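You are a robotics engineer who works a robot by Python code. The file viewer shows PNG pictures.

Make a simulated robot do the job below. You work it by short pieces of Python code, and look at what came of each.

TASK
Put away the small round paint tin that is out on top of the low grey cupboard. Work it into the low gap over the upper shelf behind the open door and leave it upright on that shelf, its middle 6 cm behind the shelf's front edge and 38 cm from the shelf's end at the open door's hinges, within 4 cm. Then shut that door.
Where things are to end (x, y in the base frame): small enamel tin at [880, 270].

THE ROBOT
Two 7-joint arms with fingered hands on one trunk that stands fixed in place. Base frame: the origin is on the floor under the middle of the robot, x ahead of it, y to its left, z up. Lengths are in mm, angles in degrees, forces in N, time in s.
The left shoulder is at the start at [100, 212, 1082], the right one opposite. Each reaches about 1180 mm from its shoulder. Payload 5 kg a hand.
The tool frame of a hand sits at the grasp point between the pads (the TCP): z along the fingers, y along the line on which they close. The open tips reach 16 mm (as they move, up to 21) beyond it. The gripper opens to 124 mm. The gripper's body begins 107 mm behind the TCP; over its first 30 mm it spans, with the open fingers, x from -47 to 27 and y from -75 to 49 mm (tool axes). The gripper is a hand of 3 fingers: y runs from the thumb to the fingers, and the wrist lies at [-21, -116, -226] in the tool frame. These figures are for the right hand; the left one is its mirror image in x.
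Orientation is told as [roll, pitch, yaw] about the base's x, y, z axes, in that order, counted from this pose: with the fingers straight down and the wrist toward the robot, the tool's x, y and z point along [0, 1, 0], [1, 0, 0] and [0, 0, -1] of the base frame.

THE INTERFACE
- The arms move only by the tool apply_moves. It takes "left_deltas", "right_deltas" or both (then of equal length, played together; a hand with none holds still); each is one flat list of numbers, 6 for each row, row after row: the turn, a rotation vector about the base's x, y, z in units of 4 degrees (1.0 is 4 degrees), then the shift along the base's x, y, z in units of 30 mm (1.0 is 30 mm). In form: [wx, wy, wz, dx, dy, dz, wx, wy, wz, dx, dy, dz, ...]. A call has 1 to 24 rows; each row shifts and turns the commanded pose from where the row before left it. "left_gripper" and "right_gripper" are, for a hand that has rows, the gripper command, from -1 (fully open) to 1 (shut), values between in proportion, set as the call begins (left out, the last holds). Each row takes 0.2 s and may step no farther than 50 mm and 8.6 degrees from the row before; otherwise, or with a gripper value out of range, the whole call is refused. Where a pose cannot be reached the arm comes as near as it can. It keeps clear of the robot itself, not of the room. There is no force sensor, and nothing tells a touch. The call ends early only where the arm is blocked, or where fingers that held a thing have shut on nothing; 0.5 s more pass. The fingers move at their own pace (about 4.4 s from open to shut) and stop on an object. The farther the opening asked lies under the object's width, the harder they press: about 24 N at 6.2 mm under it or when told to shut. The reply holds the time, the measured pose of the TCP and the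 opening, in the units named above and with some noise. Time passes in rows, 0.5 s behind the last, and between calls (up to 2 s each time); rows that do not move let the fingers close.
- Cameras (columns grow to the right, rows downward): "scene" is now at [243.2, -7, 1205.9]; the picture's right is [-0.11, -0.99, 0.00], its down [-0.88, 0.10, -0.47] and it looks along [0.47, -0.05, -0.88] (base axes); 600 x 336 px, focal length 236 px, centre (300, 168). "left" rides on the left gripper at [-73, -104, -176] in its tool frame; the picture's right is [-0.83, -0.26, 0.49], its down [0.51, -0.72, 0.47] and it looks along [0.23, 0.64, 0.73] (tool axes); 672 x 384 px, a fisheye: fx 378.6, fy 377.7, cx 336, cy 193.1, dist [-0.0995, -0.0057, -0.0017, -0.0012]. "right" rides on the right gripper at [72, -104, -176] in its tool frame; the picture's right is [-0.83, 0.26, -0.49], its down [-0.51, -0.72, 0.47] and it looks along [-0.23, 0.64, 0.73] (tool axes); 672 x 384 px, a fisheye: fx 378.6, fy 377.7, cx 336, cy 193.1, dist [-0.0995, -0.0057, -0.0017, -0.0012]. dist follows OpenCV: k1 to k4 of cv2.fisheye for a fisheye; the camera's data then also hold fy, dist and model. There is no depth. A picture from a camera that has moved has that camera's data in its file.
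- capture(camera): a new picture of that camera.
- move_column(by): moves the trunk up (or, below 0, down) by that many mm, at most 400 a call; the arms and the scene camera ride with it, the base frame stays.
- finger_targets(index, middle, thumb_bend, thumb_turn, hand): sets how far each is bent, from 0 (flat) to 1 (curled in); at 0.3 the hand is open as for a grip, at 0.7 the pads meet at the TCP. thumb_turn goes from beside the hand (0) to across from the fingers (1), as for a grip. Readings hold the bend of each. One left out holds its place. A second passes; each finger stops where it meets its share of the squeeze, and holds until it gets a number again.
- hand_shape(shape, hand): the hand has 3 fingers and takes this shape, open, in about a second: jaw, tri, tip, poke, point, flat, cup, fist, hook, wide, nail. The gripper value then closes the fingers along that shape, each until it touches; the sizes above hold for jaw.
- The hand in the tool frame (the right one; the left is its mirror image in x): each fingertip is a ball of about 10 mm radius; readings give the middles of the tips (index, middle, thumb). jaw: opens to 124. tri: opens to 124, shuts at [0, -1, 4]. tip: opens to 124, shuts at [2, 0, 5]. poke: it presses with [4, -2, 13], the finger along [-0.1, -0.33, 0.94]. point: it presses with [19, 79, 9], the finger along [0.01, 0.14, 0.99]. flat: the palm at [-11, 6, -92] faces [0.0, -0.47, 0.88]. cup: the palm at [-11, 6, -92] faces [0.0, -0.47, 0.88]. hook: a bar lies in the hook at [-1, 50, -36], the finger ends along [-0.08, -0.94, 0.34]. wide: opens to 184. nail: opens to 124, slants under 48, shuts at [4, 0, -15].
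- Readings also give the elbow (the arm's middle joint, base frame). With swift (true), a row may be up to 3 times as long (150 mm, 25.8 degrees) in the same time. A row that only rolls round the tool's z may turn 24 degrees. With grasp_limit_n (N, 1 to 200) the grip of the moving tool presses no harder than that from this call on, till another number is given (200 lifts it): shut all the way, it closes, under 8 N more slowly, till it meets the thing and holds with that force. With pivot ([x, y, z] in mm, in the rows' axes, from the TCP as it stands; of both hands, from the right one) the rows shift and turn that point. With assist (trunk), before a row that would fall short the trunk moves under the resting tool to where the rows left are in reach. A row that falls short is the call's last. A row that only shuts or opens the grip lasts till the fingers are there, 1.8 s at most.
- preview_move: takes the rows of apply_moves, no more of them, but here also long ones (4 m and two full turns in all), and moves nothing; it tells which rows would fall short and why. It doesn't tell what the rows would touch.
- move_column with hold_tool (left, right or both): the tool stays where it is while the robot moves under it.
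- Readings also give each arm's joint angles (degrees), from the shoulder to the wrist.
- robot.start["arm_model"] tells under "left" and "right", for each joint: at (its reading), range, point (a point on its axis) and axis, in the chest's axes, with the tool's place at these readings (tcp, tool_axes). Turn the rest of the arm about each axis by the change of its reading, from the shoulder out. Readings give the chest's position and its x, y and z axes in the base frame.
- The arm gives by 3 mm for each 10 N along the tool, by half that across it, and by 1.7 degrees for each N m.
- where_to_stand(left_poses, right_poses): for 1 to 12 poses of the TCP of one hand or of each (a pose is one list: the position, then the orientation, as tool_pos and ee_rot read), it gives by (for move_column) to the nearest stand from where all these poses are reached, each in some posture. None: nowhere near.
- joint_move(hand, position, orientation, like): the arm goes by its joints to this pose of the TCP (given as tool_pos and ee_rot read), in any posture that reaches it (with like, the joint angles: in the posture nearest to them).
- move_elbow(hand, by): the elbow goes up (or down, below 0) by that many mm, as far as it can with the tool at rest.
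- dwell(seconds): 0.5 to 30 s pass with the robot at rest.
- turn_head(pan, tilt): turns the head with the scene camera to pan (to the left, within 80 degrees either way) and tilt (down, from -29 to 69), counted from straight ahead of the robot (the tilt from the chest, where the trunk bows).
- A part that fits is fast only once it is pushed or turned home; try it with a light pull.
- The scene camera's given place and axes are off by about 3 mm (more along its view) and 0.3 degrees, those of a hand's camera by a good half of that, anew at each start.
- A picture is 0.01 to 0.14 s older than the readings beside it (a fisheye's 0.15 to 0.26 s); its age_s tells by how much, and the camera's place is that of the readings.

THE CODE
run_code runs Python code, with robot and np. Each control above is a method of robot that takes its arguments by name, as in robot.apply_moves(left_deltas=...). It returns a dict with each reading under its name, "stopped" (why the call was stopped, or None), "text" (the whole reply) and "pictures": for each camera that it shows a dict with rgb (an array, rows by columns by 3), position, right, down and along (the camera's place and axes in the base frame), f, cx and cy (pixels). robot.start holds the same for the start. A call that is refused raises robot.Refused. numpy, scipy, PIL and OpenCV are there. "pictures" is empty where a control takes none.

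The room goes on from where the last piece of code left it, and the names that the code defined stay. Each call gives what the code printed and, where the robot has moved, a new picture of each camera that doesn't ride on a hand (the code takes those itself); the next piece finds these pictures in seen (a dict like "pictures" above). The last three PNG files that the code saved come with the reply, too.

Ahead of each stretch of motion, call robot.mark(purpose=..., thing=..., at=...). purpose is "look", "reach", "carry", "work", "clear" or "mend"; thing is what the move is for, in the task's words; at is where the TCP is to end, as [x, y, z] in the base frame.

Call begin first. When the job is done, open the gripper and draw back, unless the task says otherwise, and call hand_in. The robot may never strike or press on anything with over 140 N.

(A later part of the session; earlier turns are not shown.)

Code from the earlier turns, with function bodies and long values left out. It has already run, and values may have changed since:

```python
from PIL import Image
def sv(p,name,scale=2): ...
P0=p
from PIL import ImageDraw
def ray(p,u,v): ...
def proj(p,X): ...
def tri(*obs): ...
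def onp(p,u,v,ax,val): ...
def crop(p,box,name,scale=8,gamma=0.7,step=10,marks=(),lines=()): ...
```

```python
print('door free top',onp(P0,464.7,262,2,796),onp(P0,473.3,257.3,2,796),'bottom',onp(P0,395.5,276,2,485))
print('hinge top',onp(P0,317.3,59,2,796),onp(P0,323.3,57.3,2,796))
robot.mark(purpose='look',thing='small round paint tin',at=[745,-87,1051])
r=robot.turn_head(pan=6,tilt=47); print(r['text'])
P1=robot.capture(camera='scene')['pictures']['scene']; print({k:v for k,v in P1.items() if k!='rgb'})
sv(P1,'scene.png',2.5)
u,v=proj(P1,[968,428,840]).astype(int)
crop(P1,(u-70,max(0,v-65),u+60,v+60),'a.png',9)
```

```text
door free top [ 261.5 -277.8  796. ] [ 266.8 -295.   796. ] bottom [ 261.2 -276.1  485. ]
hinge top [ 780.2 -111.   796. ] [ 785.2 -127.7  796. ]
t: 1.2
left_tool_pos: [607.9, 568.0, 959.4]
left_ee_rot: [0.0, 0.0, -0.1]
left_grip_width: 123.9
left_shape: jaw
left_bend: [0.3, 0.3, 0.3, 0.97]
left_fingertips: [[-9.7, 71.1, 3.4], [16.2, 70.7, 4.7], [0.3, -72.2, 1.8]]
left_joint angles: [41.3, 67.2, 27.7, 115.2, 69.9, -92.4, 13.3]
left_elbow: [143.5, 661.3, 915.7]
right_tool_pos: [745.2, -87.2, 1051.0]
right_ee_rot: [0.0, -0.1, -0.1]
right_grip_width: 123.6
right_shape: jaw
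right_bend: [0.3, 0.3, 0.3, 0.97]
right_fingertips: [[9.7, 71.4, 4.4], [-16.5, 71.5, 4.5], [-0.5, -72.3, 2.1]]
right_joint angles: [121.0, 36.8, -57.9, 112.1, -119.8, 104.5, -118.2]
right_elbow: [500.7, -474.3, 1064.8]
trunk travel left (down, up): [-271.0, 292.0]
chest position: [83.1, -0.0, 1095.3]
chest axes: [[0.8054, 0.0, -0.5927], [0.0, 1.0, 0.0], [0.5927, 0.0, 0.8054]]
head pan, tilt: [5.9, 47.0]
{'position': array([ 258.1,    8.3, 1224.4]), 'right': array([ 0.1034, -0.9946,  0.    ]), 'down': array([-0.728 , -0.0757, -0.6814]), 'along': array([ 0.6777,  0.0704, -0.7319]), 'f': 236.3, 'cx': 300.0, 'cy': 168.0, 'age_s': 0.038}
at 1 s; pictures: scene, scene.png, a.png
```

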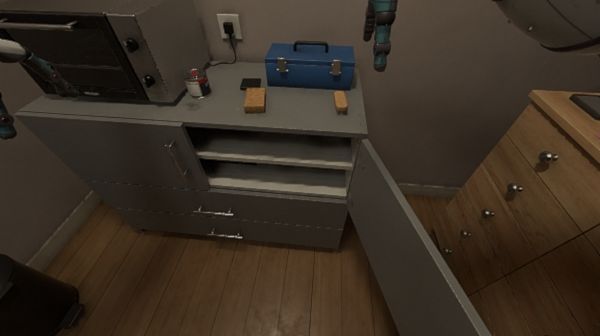

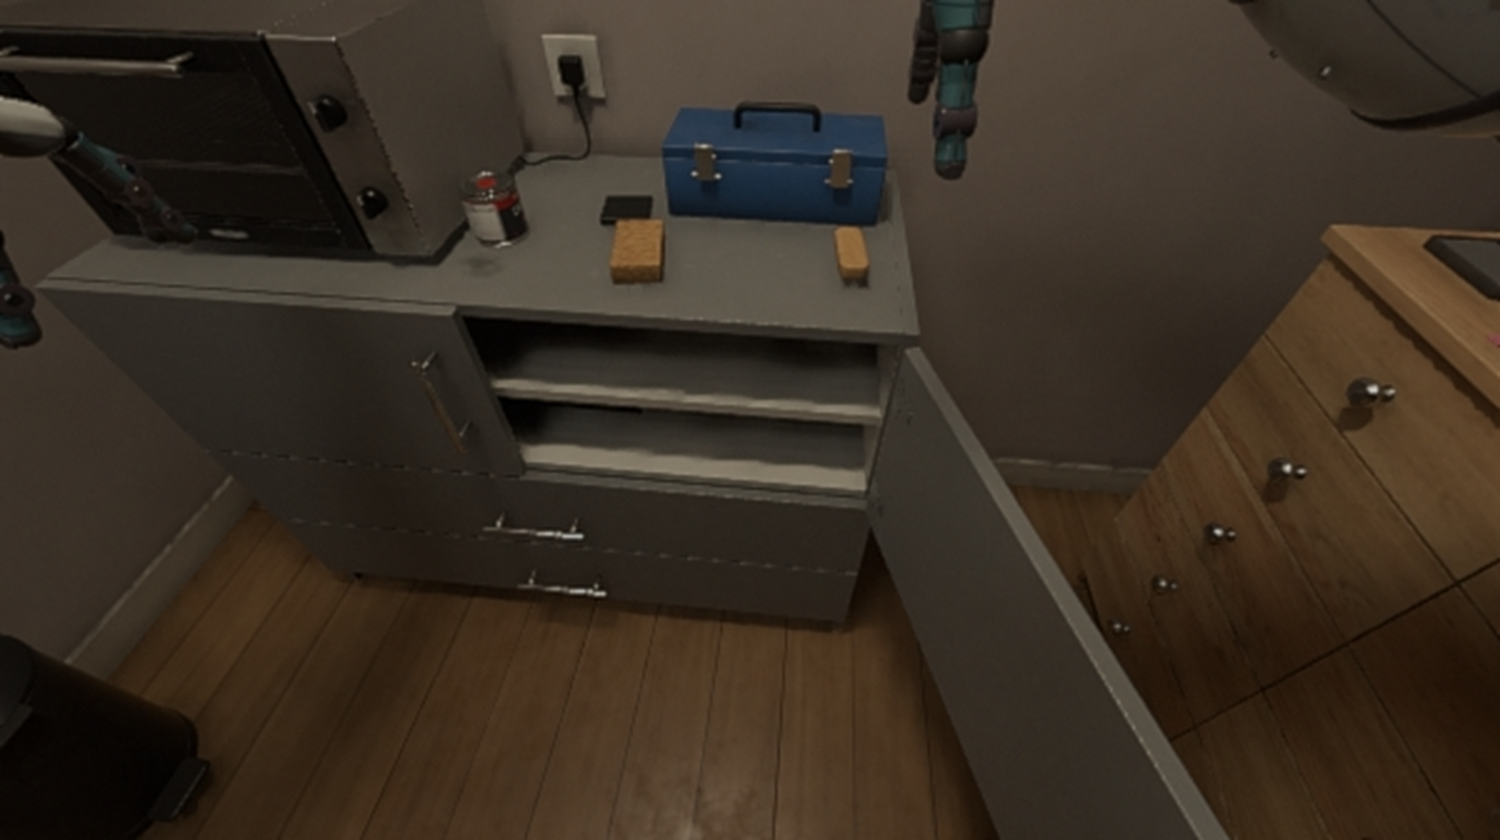

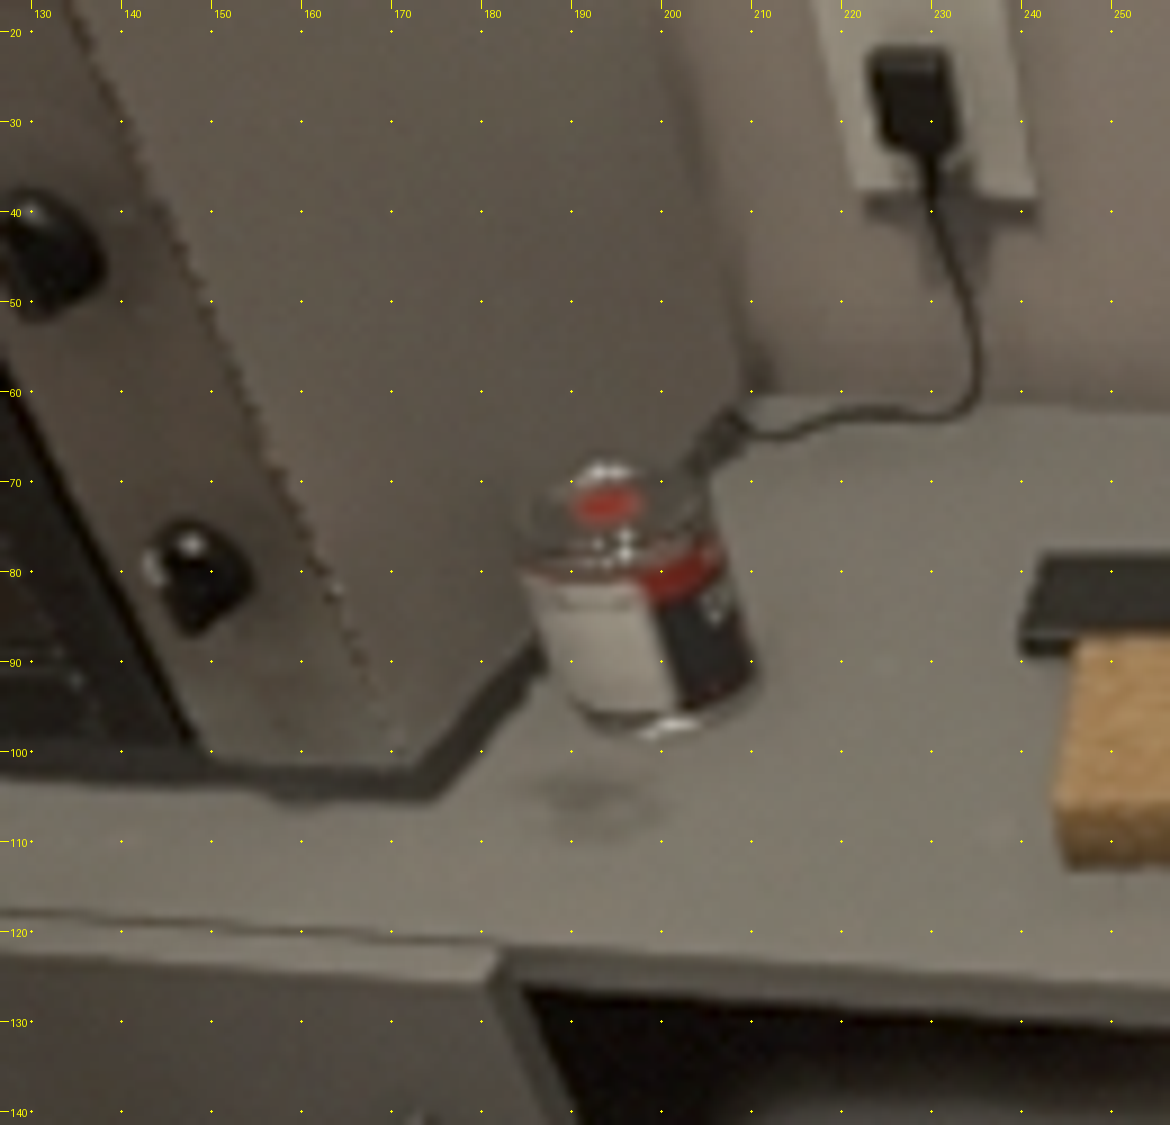

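```python
from scipy.optimize import least_squares
from scipy.spatial.transform import Rotation as Rot, Slerp
def corr(p,e):
    q=dict(p); M=np.array([p['right'],p['down'],p['along']]).T
    M2=M@Rot.from_rotvec(np.radians(e[:3])).as_matrix()
    q['right'],q['down'],q['along']=M2.T; q['position']=np.array(p['position'])+M@e[3:]; return q
names=dict(xf=808,zt=800,zu=782,xs=820,zs=648,zs2=630,ye=-110,yo=-128,zl=503,xd=788,yd=420,zd=797,zdb=485,tx=968,ty=428,tz=876,
 c1x=878,c1y=186,c2x=866,c2y=244,c3x=987,c3y=207,c4x=975,c4y=265,cz=826,ox=881,oy=482,oz=814,h1x=782,h1y=-111,h2x=788,h2y=-128,fx=261,fy=-277)
keys=list(names)
def res(x,show=False):
    g=dict(zip(keys,x[18:])); G=type('G',(),g)
    S0=corr(P0,x[:6]);S1=corr(P1,x[:6]);L=corr(left0,x[6:12]);R=corr(right0,x[12:18])
    out=[]
    def pt(X,*obs):
        for p,u,v in obs: out.extend((proj(p,X)-[u+.5,v+.5])/0.5)
    def ln(xx,zz,*obs):
        for p,u,v in obs:
            o,d=ray(p,u+.5,v+.5); w=np.array([xx-o[0],zz-o[2]]);w/=np.linalg.norm(w)
            out.append((d[0]*w[1]-d[2]*w[0])*p['f']/0.6)
    pt([G.tx,G.ty,G.tz],(S0,103.3,0),(L,380,15.5),(R,56,13.2),(S1,193.8,72.6))
    pt([G.c1x,G.c1y,G.zt],(S0,205.5,42.3),(R,102.3,140),(L,554.5,12))
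    pt([G.c2x,G.c2y,G.zt],(S0,183,46.3),(R,72.5,126.5),(L,534,28),(S1,245,113))
    pt([G.c3x,G.c3y,G.cz],(S0,198.5,11.5),(R,137,77.5)); pt([G.c4x,G.c4y,G.cz],(S0,176.3,14.3),(R,108,66))
    pt([G.xd,G.yd,G.zd],(S0,108.5,72.3),(L,468,120.5),(S1,180.5,125.8)); pt([G.xd,G.yd,G.zdb],(S0,167.5,143.7),(L,501,228))
    pt([G.ox,G.oy,G.oz],(S0,88.5,44.3),(L,389,94),(S1,172.3,101.7))
    pt([G.xf,G.yo,G.zt],(S0,322.7,51.7),(R,276.7,304.5))
    pt([G.xs,G.ye,G.zs],(S0,313,92.2),(R,235.5,311.5),(L,653.5,46.5))
    pt([G.xf,G.ye,G.zl],(S0,311,124),(R,214.5,331.3),(L,654.5,96))
    pt([G.h1x,G.h1y,G.zd],(S0,317.3,59),(R,255,315.8));pt([G.h2x,G.h2y,G.zd],(S0,323.3,57.3),(R,269,317.3))
    pt([G.fx,G.fy,G.zd],(S0,464.7,262));pt([G.fx,G.fy,G.zdb],(S0,395.5,276))
    ln(G.xf,G.zt,(S0,120,66),(S0,210,59.7),(S0,260,55.8),(L,470,103),(L,510,79.5),(L,600,26),(R,0,106),(R,90,190.5),(R,200,264.5),(S1,190,122),(S1,250,125.8))
    ln(G.xf,G.zu,(S0,120,72),(S0,210,65.3),(S0,260,61.7),(L,470,115),(L,510,90),(L,600,34),(S1,190,126.5),(S1,250,130.3))
    ln(G.xs,G.zs,(S0,150,104.5),(S0,210,99.7),(S0,260,95.8),(L,490,162.5),(L,510,150),(L,600,86))
    out.extend(x[:6]/[.3,.3,.3,3,3,5]);out.extend(x[6:12]/[.2,.2,.2,2,2,3]);out.extend(x[12:18]/[.2,.2,.2,2,2,3])
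    out.append((G.xs-820)/3);out.append((G.ye+110)/3)
    return np.array(out)
sol=least_squares(res,np.r_[np.zeros(18),[names[k] for k in keys]],loss='soft_l1')
sd=np.sqrt(np.diag(np.linalg.inv(sol.jac.T@sol.jac)))
print(sol.x[:18].round(2).reshape(3,6),np.sqrt(np.mean(sol.fun**2)))
print({k:(round(v,1),round(s_,1)) for k,v,s_ in zip(keys,sol.x[18:].tolist(),sd[18:].tolist())})
E=dict(scene=sol.x[:6],left=sol.x[6:12],right=sol.x[12:18]); G=dict(zip(keys,sol.x[18:]))
def C(p,c):
    q=corr(p,E[c]);q['cx']-=.5;q['cy']-=.5;return q
S0,S1,L0,R0=C(P0,'scene'),C(P1,'scene'),C(left0,'left'),C(right0,'right')
def circ(x,y,z,r): return [[x+r*np.cos(a),y+r*np.sin(a),z] for a in np.linspace(0,2*np.pi,40)]
tin=lambda r=33:[circ(G['tx'],G['ty'],G['zt'],r),circ(G['tx'],G['ty'],G['tz'],r)]
print('oven side',onp(S1,185,88,2,G['oz']),onp(S1,207.5,61.5,2,G['oz']),onp(S0,99.5,22,2,G['oz']),'top',onp(S1,135,16,0,G['ox']),onp(L0,328,0,0,G['ox']))
ov=[[G['ox'],G['oy'],1100],[G['ox'],G['oy'],G['oz']]]+[[x,G['oy'],G['oz']] for x in range(900,1200,20)]
crop(L0,(340,0,440,110),'a.png',9,lines=tin()+[ov]);crop(R0,(0,0,100,80),'b.png',9,lines=tin()+[ov]);crop(S1,(150,50,230,115),'c.png',12,lines=tin()+[ov])
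```

```text
Traceback (most recent call last):
  File "code6", line 39, in <module>
    sd=np.sqrt(np.diag(np.linalg.inv(sol.jac.T@sol.jac)))
                       ~~~~~~~~~~~~~^^^^^^^^^^^^^^^^^^^
numpy.linalg.LinAlgError: Singular matrix
at 1 s; pictures: none, as the robot has not moved
```

```python
sd=np.sqrt(np.diag(np.linalg.pinv(sol.jac.T@sol.jac)))
print(sol.x[:18].round(2).reshape(3,6),np.sqrt(np.mean(sol.fun**2)))
print({k:(round(v,1),round(s_,1)) for k,v,s_ in zip(keys,sol.x[18:].tolist(),sd[18:].tolist())})
E=dict(scene=sol.x[:6],left=sol.x[6:12],right=sol.x[12:18]); G=dict(zip(keys,sol.x[18:]))
def C(p,c):
    q=corr(p,E[c]);q['cx']-=.5;q['cy']-=.5;return q
S0,S1,L0,R0=C(P0,'scene'),C(P1,'scene'),C(left0,'left'),C(right0,'right')
def circ(x,y,z,r): return [[x+r*np.cos(a),y+r*np.sin(a),z] for a in np.linspace(0,2*np.pi,40)]
tin=lambda r=33:[circ(G['tx'],G['ty'],G['zt'],r),circ(G['tx'],G['ty'],G['tz'],r)]
print('oven side',onp(S1,185,88,2,G['oz']),onp(S1,207.5,61.5,2,G['oz']),onp(S0,99.5,22,2,G['oz']),'top',onp(S1,135,16,0,G['ox']),onp(L0,328,0,0,G['ox']))
ov=[[G['ox'],G['oy'],z] for z in range(1100,820,-20)]+[[G['ox'],G['oy'],G['oz']]]+[[x,G['oy'],G['oz']] for x in range(900,1200,20)]
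crop(L0,(340,0,440,110),'a.png',9,lines=tin()+[ov]);crop(R0,(0,0,100,80),'b.png',9,lines=tin()+[ov]);crop(S1,(150,50,230,115),'c.png',12,lines=tin()+[ov])
```

```text
code7:2: RuntimeWarning: invalid value encountered in sqrt
  sd=np.sqrt(np.diag(np.linalg.pinv(sol.jac.T@sol.jac)))
[[ 0.11  0.02 -0.1  -1.83 -1.3  -2.62]
 [-0.03  0.   -0.11 -0.5   0.72  3.37]
 [-0.08 -0.04  0.06  0.96  1.95 -2.91]] 0.6361166970874327
{'xf': (804.5, 2.3), 'zt': (802.7, 3.1), 'zu': (785.2, 3.3), 'xs': (819.8, 2.3), 'zs': (647.4, 4.0), 'zs2': (585.6, nan), 'ye': (-110.6, 2.0), 'yo': (-128.7, 2.1), 'zl': (500.5, 4.9), 'xd': (787.2, 2.4), 'yd': (421.6, 1.9), 'zd': (798.1, 3.2), 'zdb': (483.4, 5.7), 'tx': (968.1, 3.2), 'ty': (429.6, 2.0), 'tz': (874.9, 3.1), 'c1x': (875.3, 2.6), 'c1y': (185.5, 1.8), 'c2x': (864.6, 2.5), 'c2y': (243.9, 1.7), 'c3x': (981.0, 3.8), 'c3y': (205.1, 2.2), 'c4x': (970.8, 3.8), 'c4y': (263.9, 2.5), 'cz': (828.5, 3.9), 'ox': (879.2, 3.1), 'oy': (483.7, 2.2), 'oz': (816.4, 3.4), 'h1x': (780.2, 2.2), 'h1y': (-109.9, 2.0), 'h2x': (786.7, 2.3), 'h2y': (-127.0, 2.0), 'fx': (261.9, 2.5), 'fy': (-277.8, 2.9)}
oven side [972.2 483.6 816.4] [1189.8  486.   816.4] [979.2 483.9 816.4] top [ 879.2  481.2 1056.8] [879.2 482.1 975.1]
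at 1 s; pictures: a.png, b.png, c.png
```

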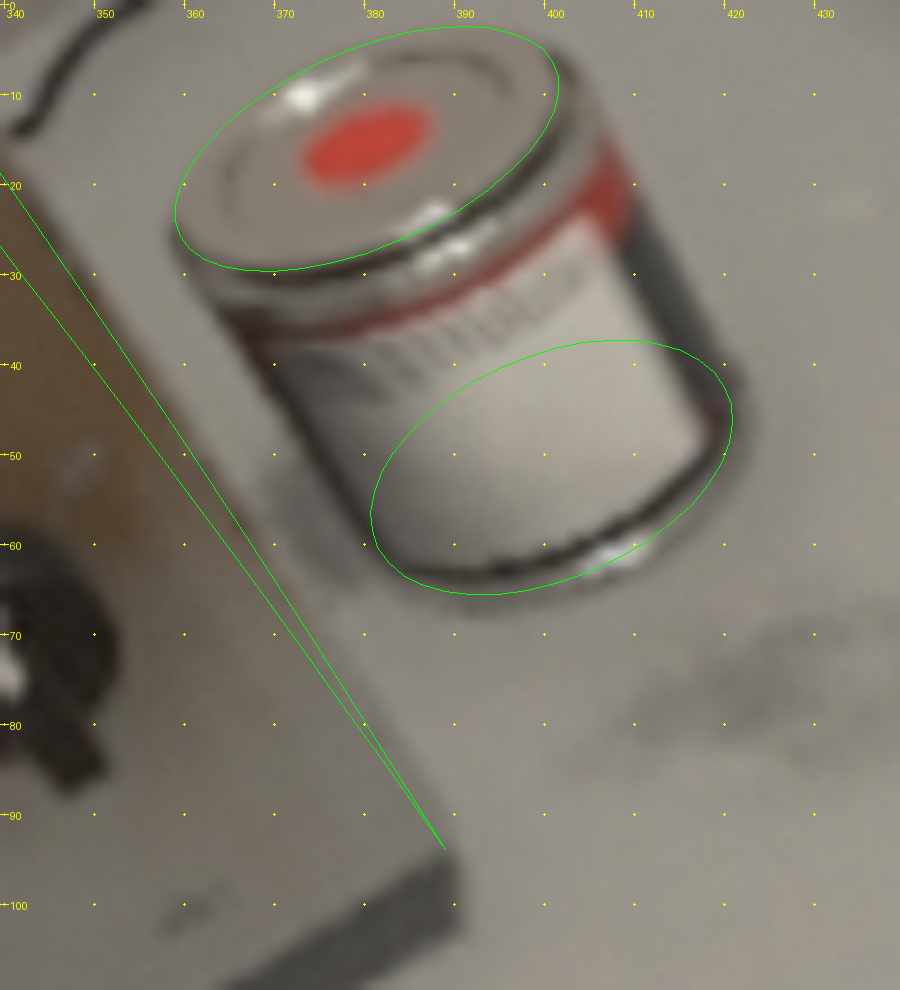

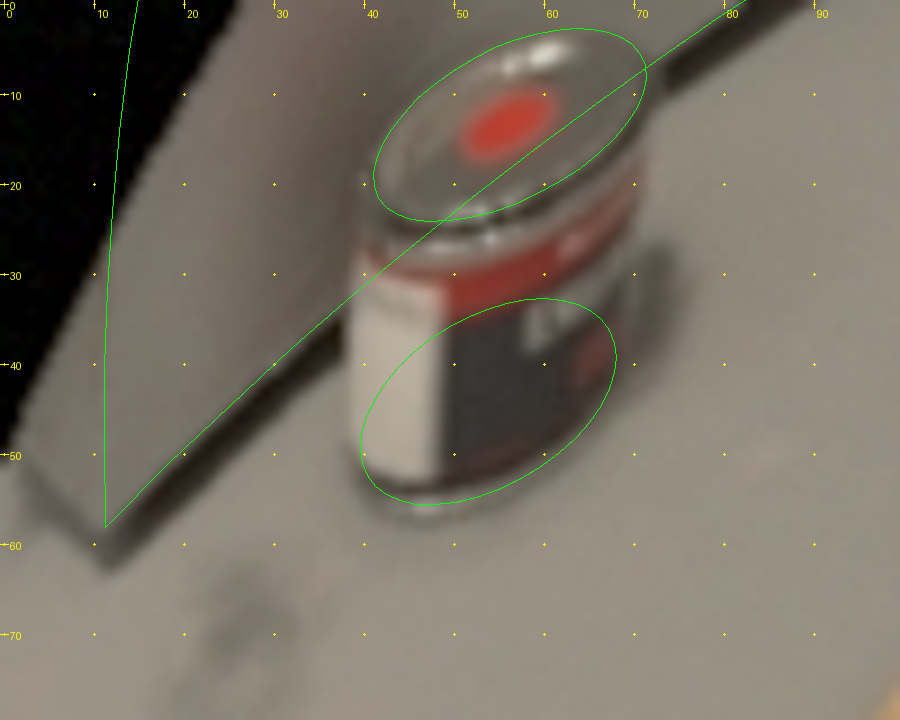

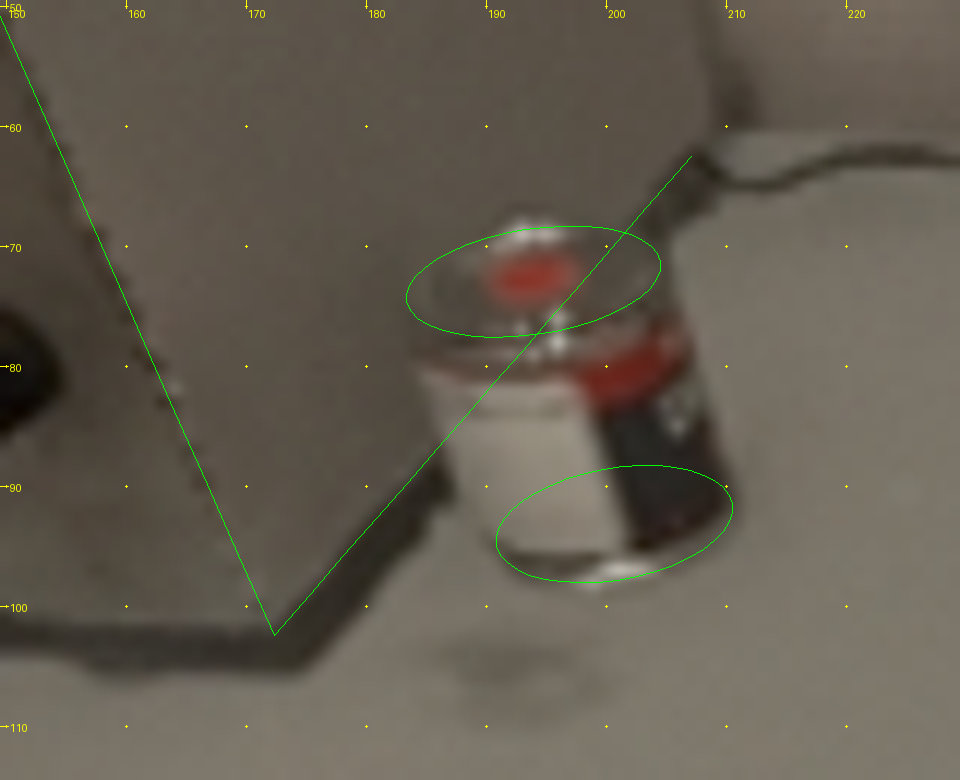

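```python
RB=np.array([[0,1,0],[1,0,0],[0,0,-1]],float).T
def Rof(e): return Rot.from_euler('xyz',e,degrees=True).as_matrix()@RB
def eul(R): return Rot.from_matrix(R@RB.T).as_euler('xyz',degrees=True).round(1)
def side(yaw,p):
    a,p=np.radians([yaw,p]); z=np.array([np.cos(p)*np.cos(a),np.cos(p)*np.sin(a),-np.sin(p)]);y=np.array([np.sin(a),-np.cos(a),0]);return np.array([np.cross(y,z),y,z]).T
st=r
AM=robot.start['arm_model']['right']
def fk(q,s=None):
    s=s or st; Cx=np.array(s['chest axes']).T; c=np.array(s['chest position'])
    R=np.eye(3);t=np.zeros(3);pts=[]
    for i in range(7):
        pt=np.array(AM['point'][i]);pts.append(c+Cx@(R@pt+t))
        Ri=Rot.from_rotvec(np.array(AM['axis'][i])*np.radians(q[i]-AM['at'][i])).as_matrix()
        t=t+R@(pt-Ri@pt);R=R@Ri
    return c+Cx@(R@np.array(AM['tcp'])+t),Cx@R@np.array(AM['tool_axes']).T,np.array(pts)
lo,hi=np.array(AM['range']).T
def ik(p,R,q0):
    def f(q):
        a,b,_=fk(q);return np.r_[a-p,300*Rot.from_matrix(b@R.T).as_rotvec(),0.05*(q-q0)]
    s_=least_squares(f,np.clip(q0,lo+.1,hi-.1),bounds=(lo,hi));return s_.x,np.linalg.norm(s_.fun[:6])
def cur(): return np.array(st['right_tool_pos']),Rof(st['right_ee_rot'])
def rows_of(poses,start):
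    out=[];p0,R0_=start
    for p,R in poses:
        w=np.degrees(Rot.from_matrix(R@R0_.T).as_rotvec());d=np.array(p)-p0
        out+=list(w/4)+list(d/30);p0,R0_=np.array(p),R
    return [float(x) for x in out]
def steps(rows):
    a=np.array(rows).reshape(-1,6);return len(a),round(4*np.linalg.norm(a[:,:3],axis=1).max(),1),round(30*np.linalg.norm(a[:,3:],axis=1).max(),1)
def bez(P,t):
    P=[np.array(p,float) for p in P]
    while len(P)>1:P=[a+(b-a)*t for a,b in zip(P,P[1:])]
    return P[0]
def ease(t,k=0.7): return (1-k)*t+k*(3*t*t-2*t**3)
def slerp(A,B,t): return Rot.from_rotvec(Rot.from_matrix(B@A.T).as_rotvec()*t).as_matrix()@A
def curve(P,A,B,n): return [(bez(P,ease(i/n)),slerp(A,B,ease(i/n))) for i in range(1,n+1)]
def sim(poses,q=None,every=3):
    q=np.array(st['right_joint angles'] if q is None else q,float)
    for i,(p,R) in enumerate(poses):
        q,e=ik(p,R,q)
        if i%every==0 or i==len(poses)-1:
            pts=fk(q)[2];print(i,np.round(p),'q',q.round(),'elb',pts[3].round(),'wr',pts[5].round(),round(e,1))
    return q
np.set_printoptions(suppress=True,linewidth=200)
YAW=57;Rg=side(YAW,15);ah=np.array([np.cos(np.radians(YAW)),np.sin(np.radians(YAW)),0])
pg=np.array([968,429,846.]);pre=pg-85*ah+[0,0,26]
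p0,Rs=cur()
A=curve([p0,[790,90,1040],pre-110*ah+[0,0,70],pre],Rs,Rg,18)
print(steps(rows_of(A,cur())),eul(Rg))
q=sim(A)
Rp=side(28,15)
B=curve([pre,pg],Rg,Rg,5)+curve([pg,pg+[-10,-20,50],[700,290,900],[715,270,800]],Rg,Rp,10)+curve([[715,270,800],[715,270,706]],Rp,Rp,3)+curve([[715,270,706],[880,270,700]],Rp,Rp,5)
q=sim(B,q)
print(robot.preview_move(right_deltas=rows_of(A[1::2]+B[1::2]+B[-1:],cur()))['text'])
```

```text
(18, np.float64(6.0), np.float64(40.9)) [ 75.   0. -33.]
0 [ 748.  -75. 1050.] q [ 120.   36.  -58.  112. -121.  104. -116.] elb [ 504. -469. 1060.] wr [ 630. -101. 1274.] 0.0
3 [ 768.   -5. 1040.] q [ 117.   31.  -58.  111. -126.   99. -106.] elb [ 523. -431. 1037.] wr [ 636.  -60. 1251.] 0.0
6 [ 801.   96. 1012.] q [ 112.   23.  -58.  108. -138.   91.  -93.] elb [ 541. -373.  988.] wr [ 647.    5. 1194.] 0.0
9 [842. 201. 968.] q [ 104.   14.  -60.  102. -155.   79.  -77.] elb [ 542. -300.  921.] wr [ 663.   83. 1106.] 0.0
12 [882. 287. 920.] q [ 116.   11.  -86.   91. -164.   62.  -38.] elb [ 568. -270. 1001.] wr [ 682.  158. 1010.] 0.1
15 [911. 341. 884.] q [ 141.   -6. -129.   81. -164.   52.   21.] elb [ 562. -131. 1179.] wr [697. 214. 936.] 0.1
17 [922. 358. 872.] q [ 142.  -13. -136.   76. -164.   52.   33.] elb [ 551.  -82. 1181.] wr [703. 234. 910.] 0.0
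0 [928. 367. 869.] q [ 141.  -14. -136.   73. -164.   51.   33.] elb [ 550.  -73. 1173.] wr [709. 243. 906.] 0.0
3 [962. 420. 849.] q [ 134.  -20. -137.   57. -161.   45.   28.] elb [ 539.  -22. 1119.] wr [743. 295. 887.] 0.0
6 [952. 416. 863.] q [ 136.  -21. -136.   60. -156.   50.   27.] elb [ 535.  -18. 1134.] wr [725. 307. 901.] 0.0
9 [832. 350. 879.] q [ 146.  -17. -132.   87. -148.   75.   33.] elb [ 530.  -43. 1210.] wr [589. 284. 917.] 0.0
12 [722. 283. 834.] q [ 144.  -19. -131.  101. -141.   96.   43.] elb [ 530.  -33. 1197.] wr [471. 263. 872.] 0.0
15 [715. 270. 774.] q [ 138.  -21. -135.   98. -141.  100.   46.] elb [ 533.  -16. 1145.] wr [463. 267. 811.] 0.0
18 [737. 270. 705.] q [ 130.  -23. -140.   90. -145.   97.   47.] elb [ 533.   -7. 1087.] wr [485. 267. 743.] 0.0
21 [858. 270. 701.] q [ 128.  -21. -143.   74. -147.   83.   41.] elb [ 539.  -20. 1068.] wr [606. 267. 739.] 0.0
22 [880. 270. 700.] q [ 127.  -21. -144.   70. -147.   80.   39.] elb [ 539.  -21. 1062.] wr [628. 267. 738.] 0.0
every row is in reach
right fingertips at the last pose, as now bent (base frame): [[919.0, 211.0, 709.0], [915.0, 207.0, 685.0], [848.0, 335.0, 701.0]]
at 1 s; pictures: scene
```

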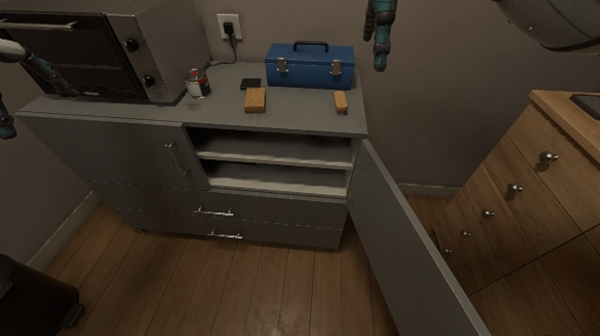

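```python
def ikz(p,R,q0,ez):
    def f(q):
        a,b,pts=fk(q);return np.r_[a-p,300*Rot.from_matrix(b@R.T).as_rotvec(),0.1*(pts[3][2]-ez)]
    s_=least_squares(f,q0);return s_.x,np.linalg.norm(s_.fun[:6])
for nm,p,R in [('grasp',pg,Rg),('front',[730,230,706],side(28,15)),('front45',[740,170,706],side(45,15)),('place28',[880,270,692],side(28,15)),('place45',[880,270,692],side(45,15))]:
    print(nm);q=np.array([104,14,-60,80,-155,70,-77.])
    for ez in (1050,1000,950,900,850,800):
        q,e=ikz(np.array(p),R,q,ez);print('  ',q.round(),fk(q)[2][3].round(),round(e,1))
print(robot.where_to_stand(right_poses=[list(pg)+list(eul(Rg)),[880,270,692]+list(eul(Rp))])['text'])
```

```text
grasp
   [ 124.  -15. -118.   54. -170.   46.   12.] [ 551.  -55. 1050.] 0.0
   [ 117.  -13. -104.   54. -178.   47.    1.] [ 551.  -74. 1000.] 0.0
   [ 110.  -12.  -91.   54. -186.   47.  -10.] [541. -81. 950.] 0.0
   [ 102.  -12.  -76.   54. -193.   45.  -22.] [521. -74. 900.] 0.0
   [  93.  -16.  -59.   54. -202.   42.  -36.] [486. -50. 850.] 0.0
   [  80.  -29.  -27.   54. -217.   33.  -62.] [407.  33. 809.] 0.1
front
   [ 125.  -13. -134.   95. -156.  103.   41.] [ 560.  -82. 1050.] 0.0
   [ 119.   -7. -127.   95. -166.  106.   32.] [ 563. -124. 1000.] 0.0
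   [ 112.   -3. -120.   95. -175.  107.   24.] [ 557. -157.  950.] 0.0
   [ 105.    0. -112.   95. -185.  107.   15.] [ 542. -182.  900.] 0.0
   [  98.    3. -105.   95. -194.  106.    7.] [ 518. -201.  850.] 0.0
   [  91.    4.  -97.   95. -203.  103.   -1.] [ 486. -212.  800.] 0.0
front45
   [ 125.    4. -135.  107. -180.   91.   35.] [ 578. -217. 1050.] 0.0
   [ 119.    9. -127.  107. -186.   91.   26.] [ 569. -261. 1000.] 0.0
   [ 112.   14. -119.  107. -192.   90.   17.] [ 552. -295.  950.] 0.0
   [ 105.   17. -111.  107. -197.   87.    9.] [ 529. -320.  900.] 0.0
   [  97.   19. -102.  107. -202.   85.    1.] [ 499. -336.  850.] 0.0
   [  89.   20.  -93.  107. -207.   81.   -7.] [ 463. -344.  800.] 0.0
place28
   [ 126.  -20. -143.   70. -149.   81.   38.] [ 540.  -26. 1050.] 0.0
   [ 119.  -13. -130.   70. -162.   85.   29.] [ 551.  -75. 1000.] 0.0
   [ 112.   -9. -119.   70. -173.   87.   20.] [ 548. -109.  950.] 0.0
   [ 105.   -6. -108.   70. -184.   87.   12.] [ 535. -131.  900.] 0.0
   [  97.   -4.  -97.   70. -195.   86.    4.] [ 513. -143.  850.] 0.0
   [  89.   -4.  -85.   70. -206.   83.   -4.] [ 480. -144.  800.] 0.0
place45
   [ 126.  -10. -139.   77. -170.   71.   37.] [ 565. -103. 1050.] 0.0
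   [ 119.   -4. -128.   77. -178.   72.   27.] [ 568. -149. 1000.] 0.0
   [ 112.    0. -117.   77. -185.   72.   18.] [ 559. -182.  950.] 0.0
   [ 105.    3. -107.   77. -192.   71.    9.] [ 542. -203.  900.] 0.0
   [  98.    5.  -96.   77. -199.   69.    1.] [ 518. -215.  850.] 0.0
   [  90.    5.  -85.   77. -206.   65.   -8.] [ 486. -215.  800.] 0.0
by: -200.0
at 1 s; pictures: scene
```

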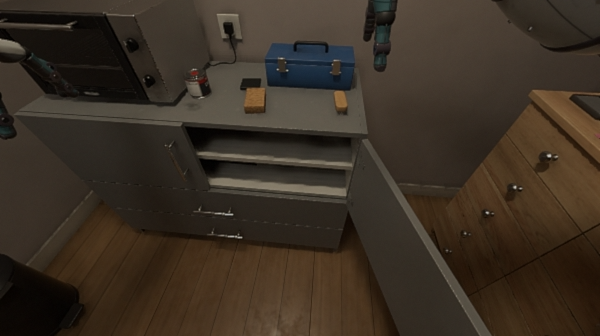

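```python
def best(p,R,q0=None):
    q=np.array([124,-10,-118,60,-165,50,12.]) if q0 is None else q0;b=None
    for ez in range(950,1260,20):
        q2,e=ikz(np.array(p,float),R,q,ez)
        if e<1:
            q=q2;m=np.minimum(q-lo,hi-q).min()
            if b is None or m>b[0]:b=(round(m,1),q.round(),fk(q)[2][3].round())
    return b
for pit in (15,20):
  for yw in (48,53,57):
    a=np.array([np.cos(np.radians(yw)),np.sin(np.radians(yw)),0])
    print(pit,yw,'grasp',best(pg,side(yw,pit)));print('     pre',best(pg-80*a+[0,0,30],side(yw,pit+10)))
  for yw in (15,25,35):
    for p in ([735,290,865],[735,250,706],[880,270,692]): print(pit,yw,p,best(p,side(yw,pit)))
```

```text
15 48 grasp (np.float64(1.4), array([ 127.,  -22., -127.,   50., -158.,   53.,   16.]), array([ 534.,   -9., 1070.]))
     pre (np.float64(11.7), array([ 134.,  -10., -118.,   73., -152.,   63.,    3.]), array([ 563.,  -98., 1130.]))
15 53 grasp (np.float64(1.8), array([ 130.,  -21., -132.,   52., -159.,   48.,   21.]), array([ 536.,  -14., 1090.]))
     pre (np.float64(12.2), array([ 140.,  -11., -126.,   74., -151.,   55.,   10.]), array([ 556.,  -94., 1170.]))
15 57 grasp (np.float64(0.8), array([ 130.,  -19., -131.,   54., -163.,   44.,   22.]), array([ 543.,  -28., 1090.]))
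     pre (np.float64(11.7), array([ 143.,  -11., -131.,   75., -152.,   48.,   14.]), array([ 551.,  -92., 1190.]))
15 15 [735, 290, 865] (np.float64(3.2), array([ 138.,  -20., -122.,   90., -135.,  110.,   36.]), array([ 534.,  -21., 1150.]))
15 15 [735, 250, 706] (np.float64(4.3), array([ 120.,  -17., -128.,   84., -150.,  111.,   38.]), array([ 543.,  -46., 1010.]))
15 15 [880, 270, 692] (np.float64(4.6), array([ 114.,  -18., -126.,   59., -156.,   93.,   26.]), array([530., -33., 970.]))
15 25 [735, 290, 865] (np.float64(8.3), array([ 137.,  -15., -121.,   97., -145.,  106.,   32.]), array([ 550.,  -61., 1150.]))
15 25 [735, 250, 706] (np.float64(8.5), array([ 123.,  -14., -131.,   91., -155.,  105.,   38.]), array([ 554.,  -70., 1030.]))
15 25 [880, 270, 692] (np.float64(6.7), array([ 120.,  -16., -133.,   68., -156.,   86.,   31.]), array([ 546.,  -52., 1010.]))
15 35 [735, 290, 865] (np.float64(11.8), array([ 140.,  -11., -124.,  102., -151.,   98.,   32.]), array([ 555.,  -90., 1170.]))
15 35 [735, 250, 706] (np.float64(6.2), array([ 131.,  -17., -140.,   96., -154.,   95.,   46.]), array([ 551.,  -52., 1090.]))
15 35 [880, 270, 692] (np.float64(6.1), array([ 126.,  -16., -141.,   74., -158.,   78.,   38.]), array([ 553.,  -59., 1050.]))
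20 48 grasp (np.float64(4.1), array([ 124.,  -19., -116.,   50., -160.,   55.,    2.]), array([ 540.,  -26., 1050.]))
     pre (np.float64(13.6), array([ 131.,   -9., -111.,   72., -150.,   65.,   -8.]), array([ 567., -108., 1110.]))
20 53 grasp (np.float64(5.1), array([ 127.,  -18., -121.,   53., -159.,   49.,    6.]), array([ 545.,  -36., 1070.]))
     pre (np.float64(14.4), array([ 137.,   -9., -119.,   73., -147.,   56.,   -3.]), array([ 563., -110., 1150.]))
20 57 grasp (np.float64(5.0), array([ 130.,  -18., -127.,   54., -158.,   44.,   11.]), array([ 546.,  -37., 1090.]))
     pre (np.float64(14.8), array([ 137.,   -7., -119.,   74., -149.,   52.,   -4.]), array([ 566., -124., 1150.]))
20 15 [735, 290, 865] (np.float64(4.7), array([ 137.,  -18., -119.,   90., -134.,  109.,   31.]), array([ 539.,  -32., 1150.]))
20 15 [735, 250, 706] (np.float64(5.9), array([ 122.,  -17., -128.,   86., -144.,  108.,   36.]), array([ 546.,  -44., 1030.]))
20 15 [880, 270, 692] (np.float64(6.2), array([ 114.,  -17., -122.,   61., -156.,   93.,   20.]), array([534., -44., 970.]))
20 25 [735, 290, 865] (np.float64(9.8), array([ 137.,  -13., -119.,   97., -143.,  105.,   27.]), array([ 553.,  -72., 1150.]))
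20 25 [735, 250, 706] (np.float64(9.8), array([ 122.,  -12., -128.,   92., -154.,  104.,   33.]), array([ 559.,  -84., 1030.]))
20 25 [880, 270, 692] (np.float64(8.7), array([ 120.,  -14., -129.,   69., -155.,   85.,   25.]), array([ 550.,  -66., 1010.]))
20 35 [735, 290, 865] (np.float64(13.4), array([ 139.,  -10., -121.,  103., -148.,   97.,   27.]), array([ 558., -101., 1170.]))
20 35 [735, 250, 706] (np.float64(9.0), array([ 130.,  -14., -137.,   97., -154.,   94.,   40.]), array([ 558.,  -72., 1090.]))
20 35 [880, 270, 692] (np.float64(7.2), array([ 125.,  -13., -136.,   75., -157.,   77.,   30.]), array([ 558.,  -77., 1050.]))
at 1 s; pictures: none, as the robot has not moved
```

```python
def go(poses,grip=None,**kw):
    global st,cmd
    rows=rows_of(poses,cmd if cmd is not None else cur());print('rows',steps(rows))
    a=dict(right_deltas=rows,**kw)
    if grip is not None:a['right_gripper']=grip
    st=robot.apply_moves(**a);cmd=(np.array(poses[-1][0],float),poses[-1][1])
    print('\n'.join(l for l in st['text'].split('\n') if not l.startswith('left_') or l.startswith('left_tool')));print('stopped',st['stopped'],'aim',cmd[0].round(1),eul(cmd[1]))
cmd=None
def cap(c): return C(robot.capture(camera=c)['pictures'][c],c)
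def tips(): 
    p,R=cur();return [p+R@np.array(t) for t in st['right_fingertips']]
YAW=55;Rg=side(YAW,20);ah=np.array([np.cos(np.radians(YAW)),np.sin(np.radians(YAW)),0])
pg=np.array([968,429,843.]);pre=pg-80*ah+[0,0,28]
p0,Rs=cur()
A=curve([p0,[810,90,1030],pre-110*ah+[0,0,60],pre],Rs,side(YAW,25),20)
pv=robot.preview_move(right_deltas=rows_of(A+curve([pre,pg],side(YAW,25),Rg,4),cur()))['text'];print(pv)
if pv.startswith('every row'):
    robot.mark(purpose='reach',thing='small round paint tin',at=[968,429,843])
    go(A,-0.62)
    L1,R1,S2=cap('left'),cap('right'),cap('scene')
    print(np.round(tips()))
    crop(L1,(300,0,672,220),'a.png',4,step=20,lines=tin(35),marks=tips());crop(R1,(0,0,672,384),'b.png',2,step=40,lines=tin(35)+[ov],marks=tips())
```

```text
every row is in reach
right fingertips at the last pose, as now bent (base frame): [[1031.0, 395.0, 852.0], [1027.0, 388.0, 828.0], [911.0, 472.0, 844.0]]
rows (20, np.float64(4.9), np.float64(37.2))
t: 5.6
left_tool_pos: [607.7, 568.1, 959.6]
right_tool_pos: [924.6, 363.2, 872.5]
right_ee_rot: [64.9, -0.2, -34.8]
right_grip_width: 101.5
right_shape: jaw
right_bend: [0.37, 0.37, 0.38, 0.98]
right_fingertips: [[8.8, 59.7, 5.1], [-16.3, 60.3, 4.6], [-0.3, -60.9, 3.4]]
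right_joint angles: [123.7, -2.6, -103.6, 74.2, -164.0, 59.0, -11.4]
right_elbow: [574.9, -156.7, 1051.8]
right joints allow a turn about the tool's z of: [270.0, -20.0]
trunk travel left (down, up): [-271.0, 292.0]
chest position: [83.0, -0.0, 1095.6]
chest axes: [[0.8057, 0.0001, -0.5923], [-0.0001, 1.0, 0.0], [0.5923, 0.0, 0.8057]]
head pan, tilt: [5.9, 47.0]
stopped None aim [922.1 363.5 871. ] [ 65.   0. -35.]
[[978. 336. 879.]
 [973. 326. 856.]
 [876. 400. 871.]]
at 6 s; pictures: scene, a.png, b.png
```

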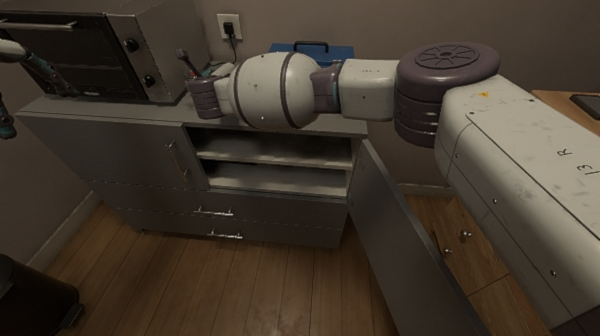

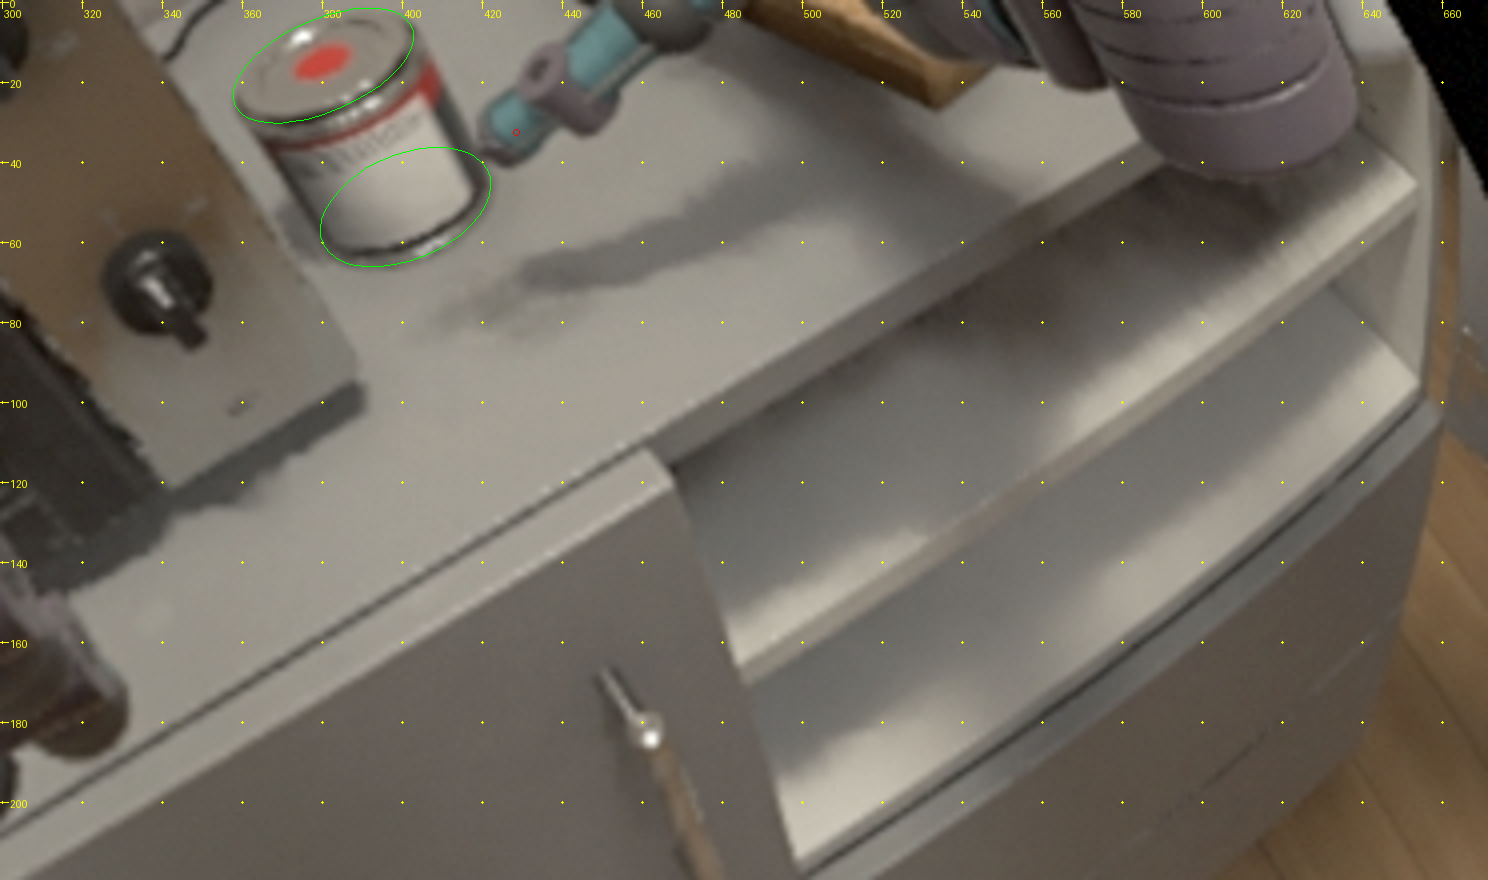

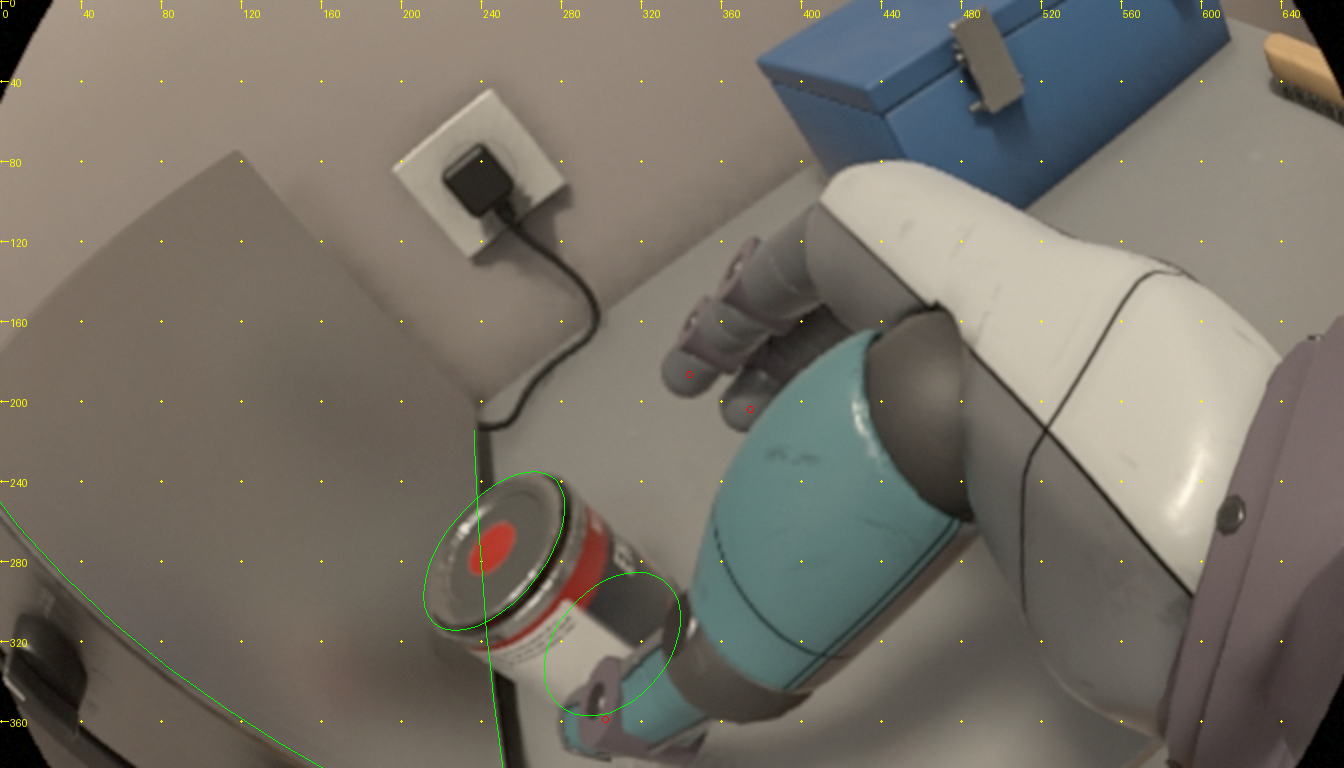

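```python
print(tri((R1,245.5,273.5),(L0,380,15.5),(R0,56,13.2),(S1,193.8,72.6)))
go(curve([pre,pg-30*ah+[0,0,4],pg],side(YAW,25),Rg,7))
L1,R1=cap('left'),cap('right')
print(np.round(tips()))
crop(L1,(320,0,520,120),'a.png',6,step=20,lines=tin(35),marks=tips());crop(R1,(0,0,672,384),'b.png',2,step=40,lines=tin(35)+[ov],marks=tips())
```

```text
(array([968.2, 429.5, 874.8]), [0.8, 0.2, 0.5, 1.1])
rows (7, np.float64(1.0), np.float64(16.9))
t: 7.3
left_tool_pos: [607.9, 567.6, 959.6]
right_tool_pos: [967.4, 428.4, 844.4]
right_ee_rot: [70.2, -0.1, -34.7]
right_grip_width: 101.2
right_shape: jaw
right_bend: [0.37, 0.37, 0.38, 0.99]
right_fingertips: [[8.8, 59.7, 5.1], [-16.3, 60.3, 4.6], [-1.4, -60.9, 3.5]]
right_joint angles: [124.0, -15.3, -114.7, 53.4, -164.1, 47.8, 1.4]
right_elbow: [552.9, -53.3, 1047.4]
right joints allow a turn about the tool's z of: [90.0, -10.0]
trunk travel left (down, up): [-271.0, 292.0]
chest position: [83.1, -0.5, 1095.3]
chest axes: [[0.8055, 0.0003, -0.5926], [0.0, 1.0, 0.0004], [0.5926, -0.0004, 0.8055]]
head pan, tilt: [5.9, 47.0]
stopped None aim [968. 429. 843.] [ 70.   0. -35.]
[[1021.  401.  851.]
 [1016.  393.  828.]
 [ 919.  465.  842.]]
at 7 s; pictures: scene, a.png, b.png
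```

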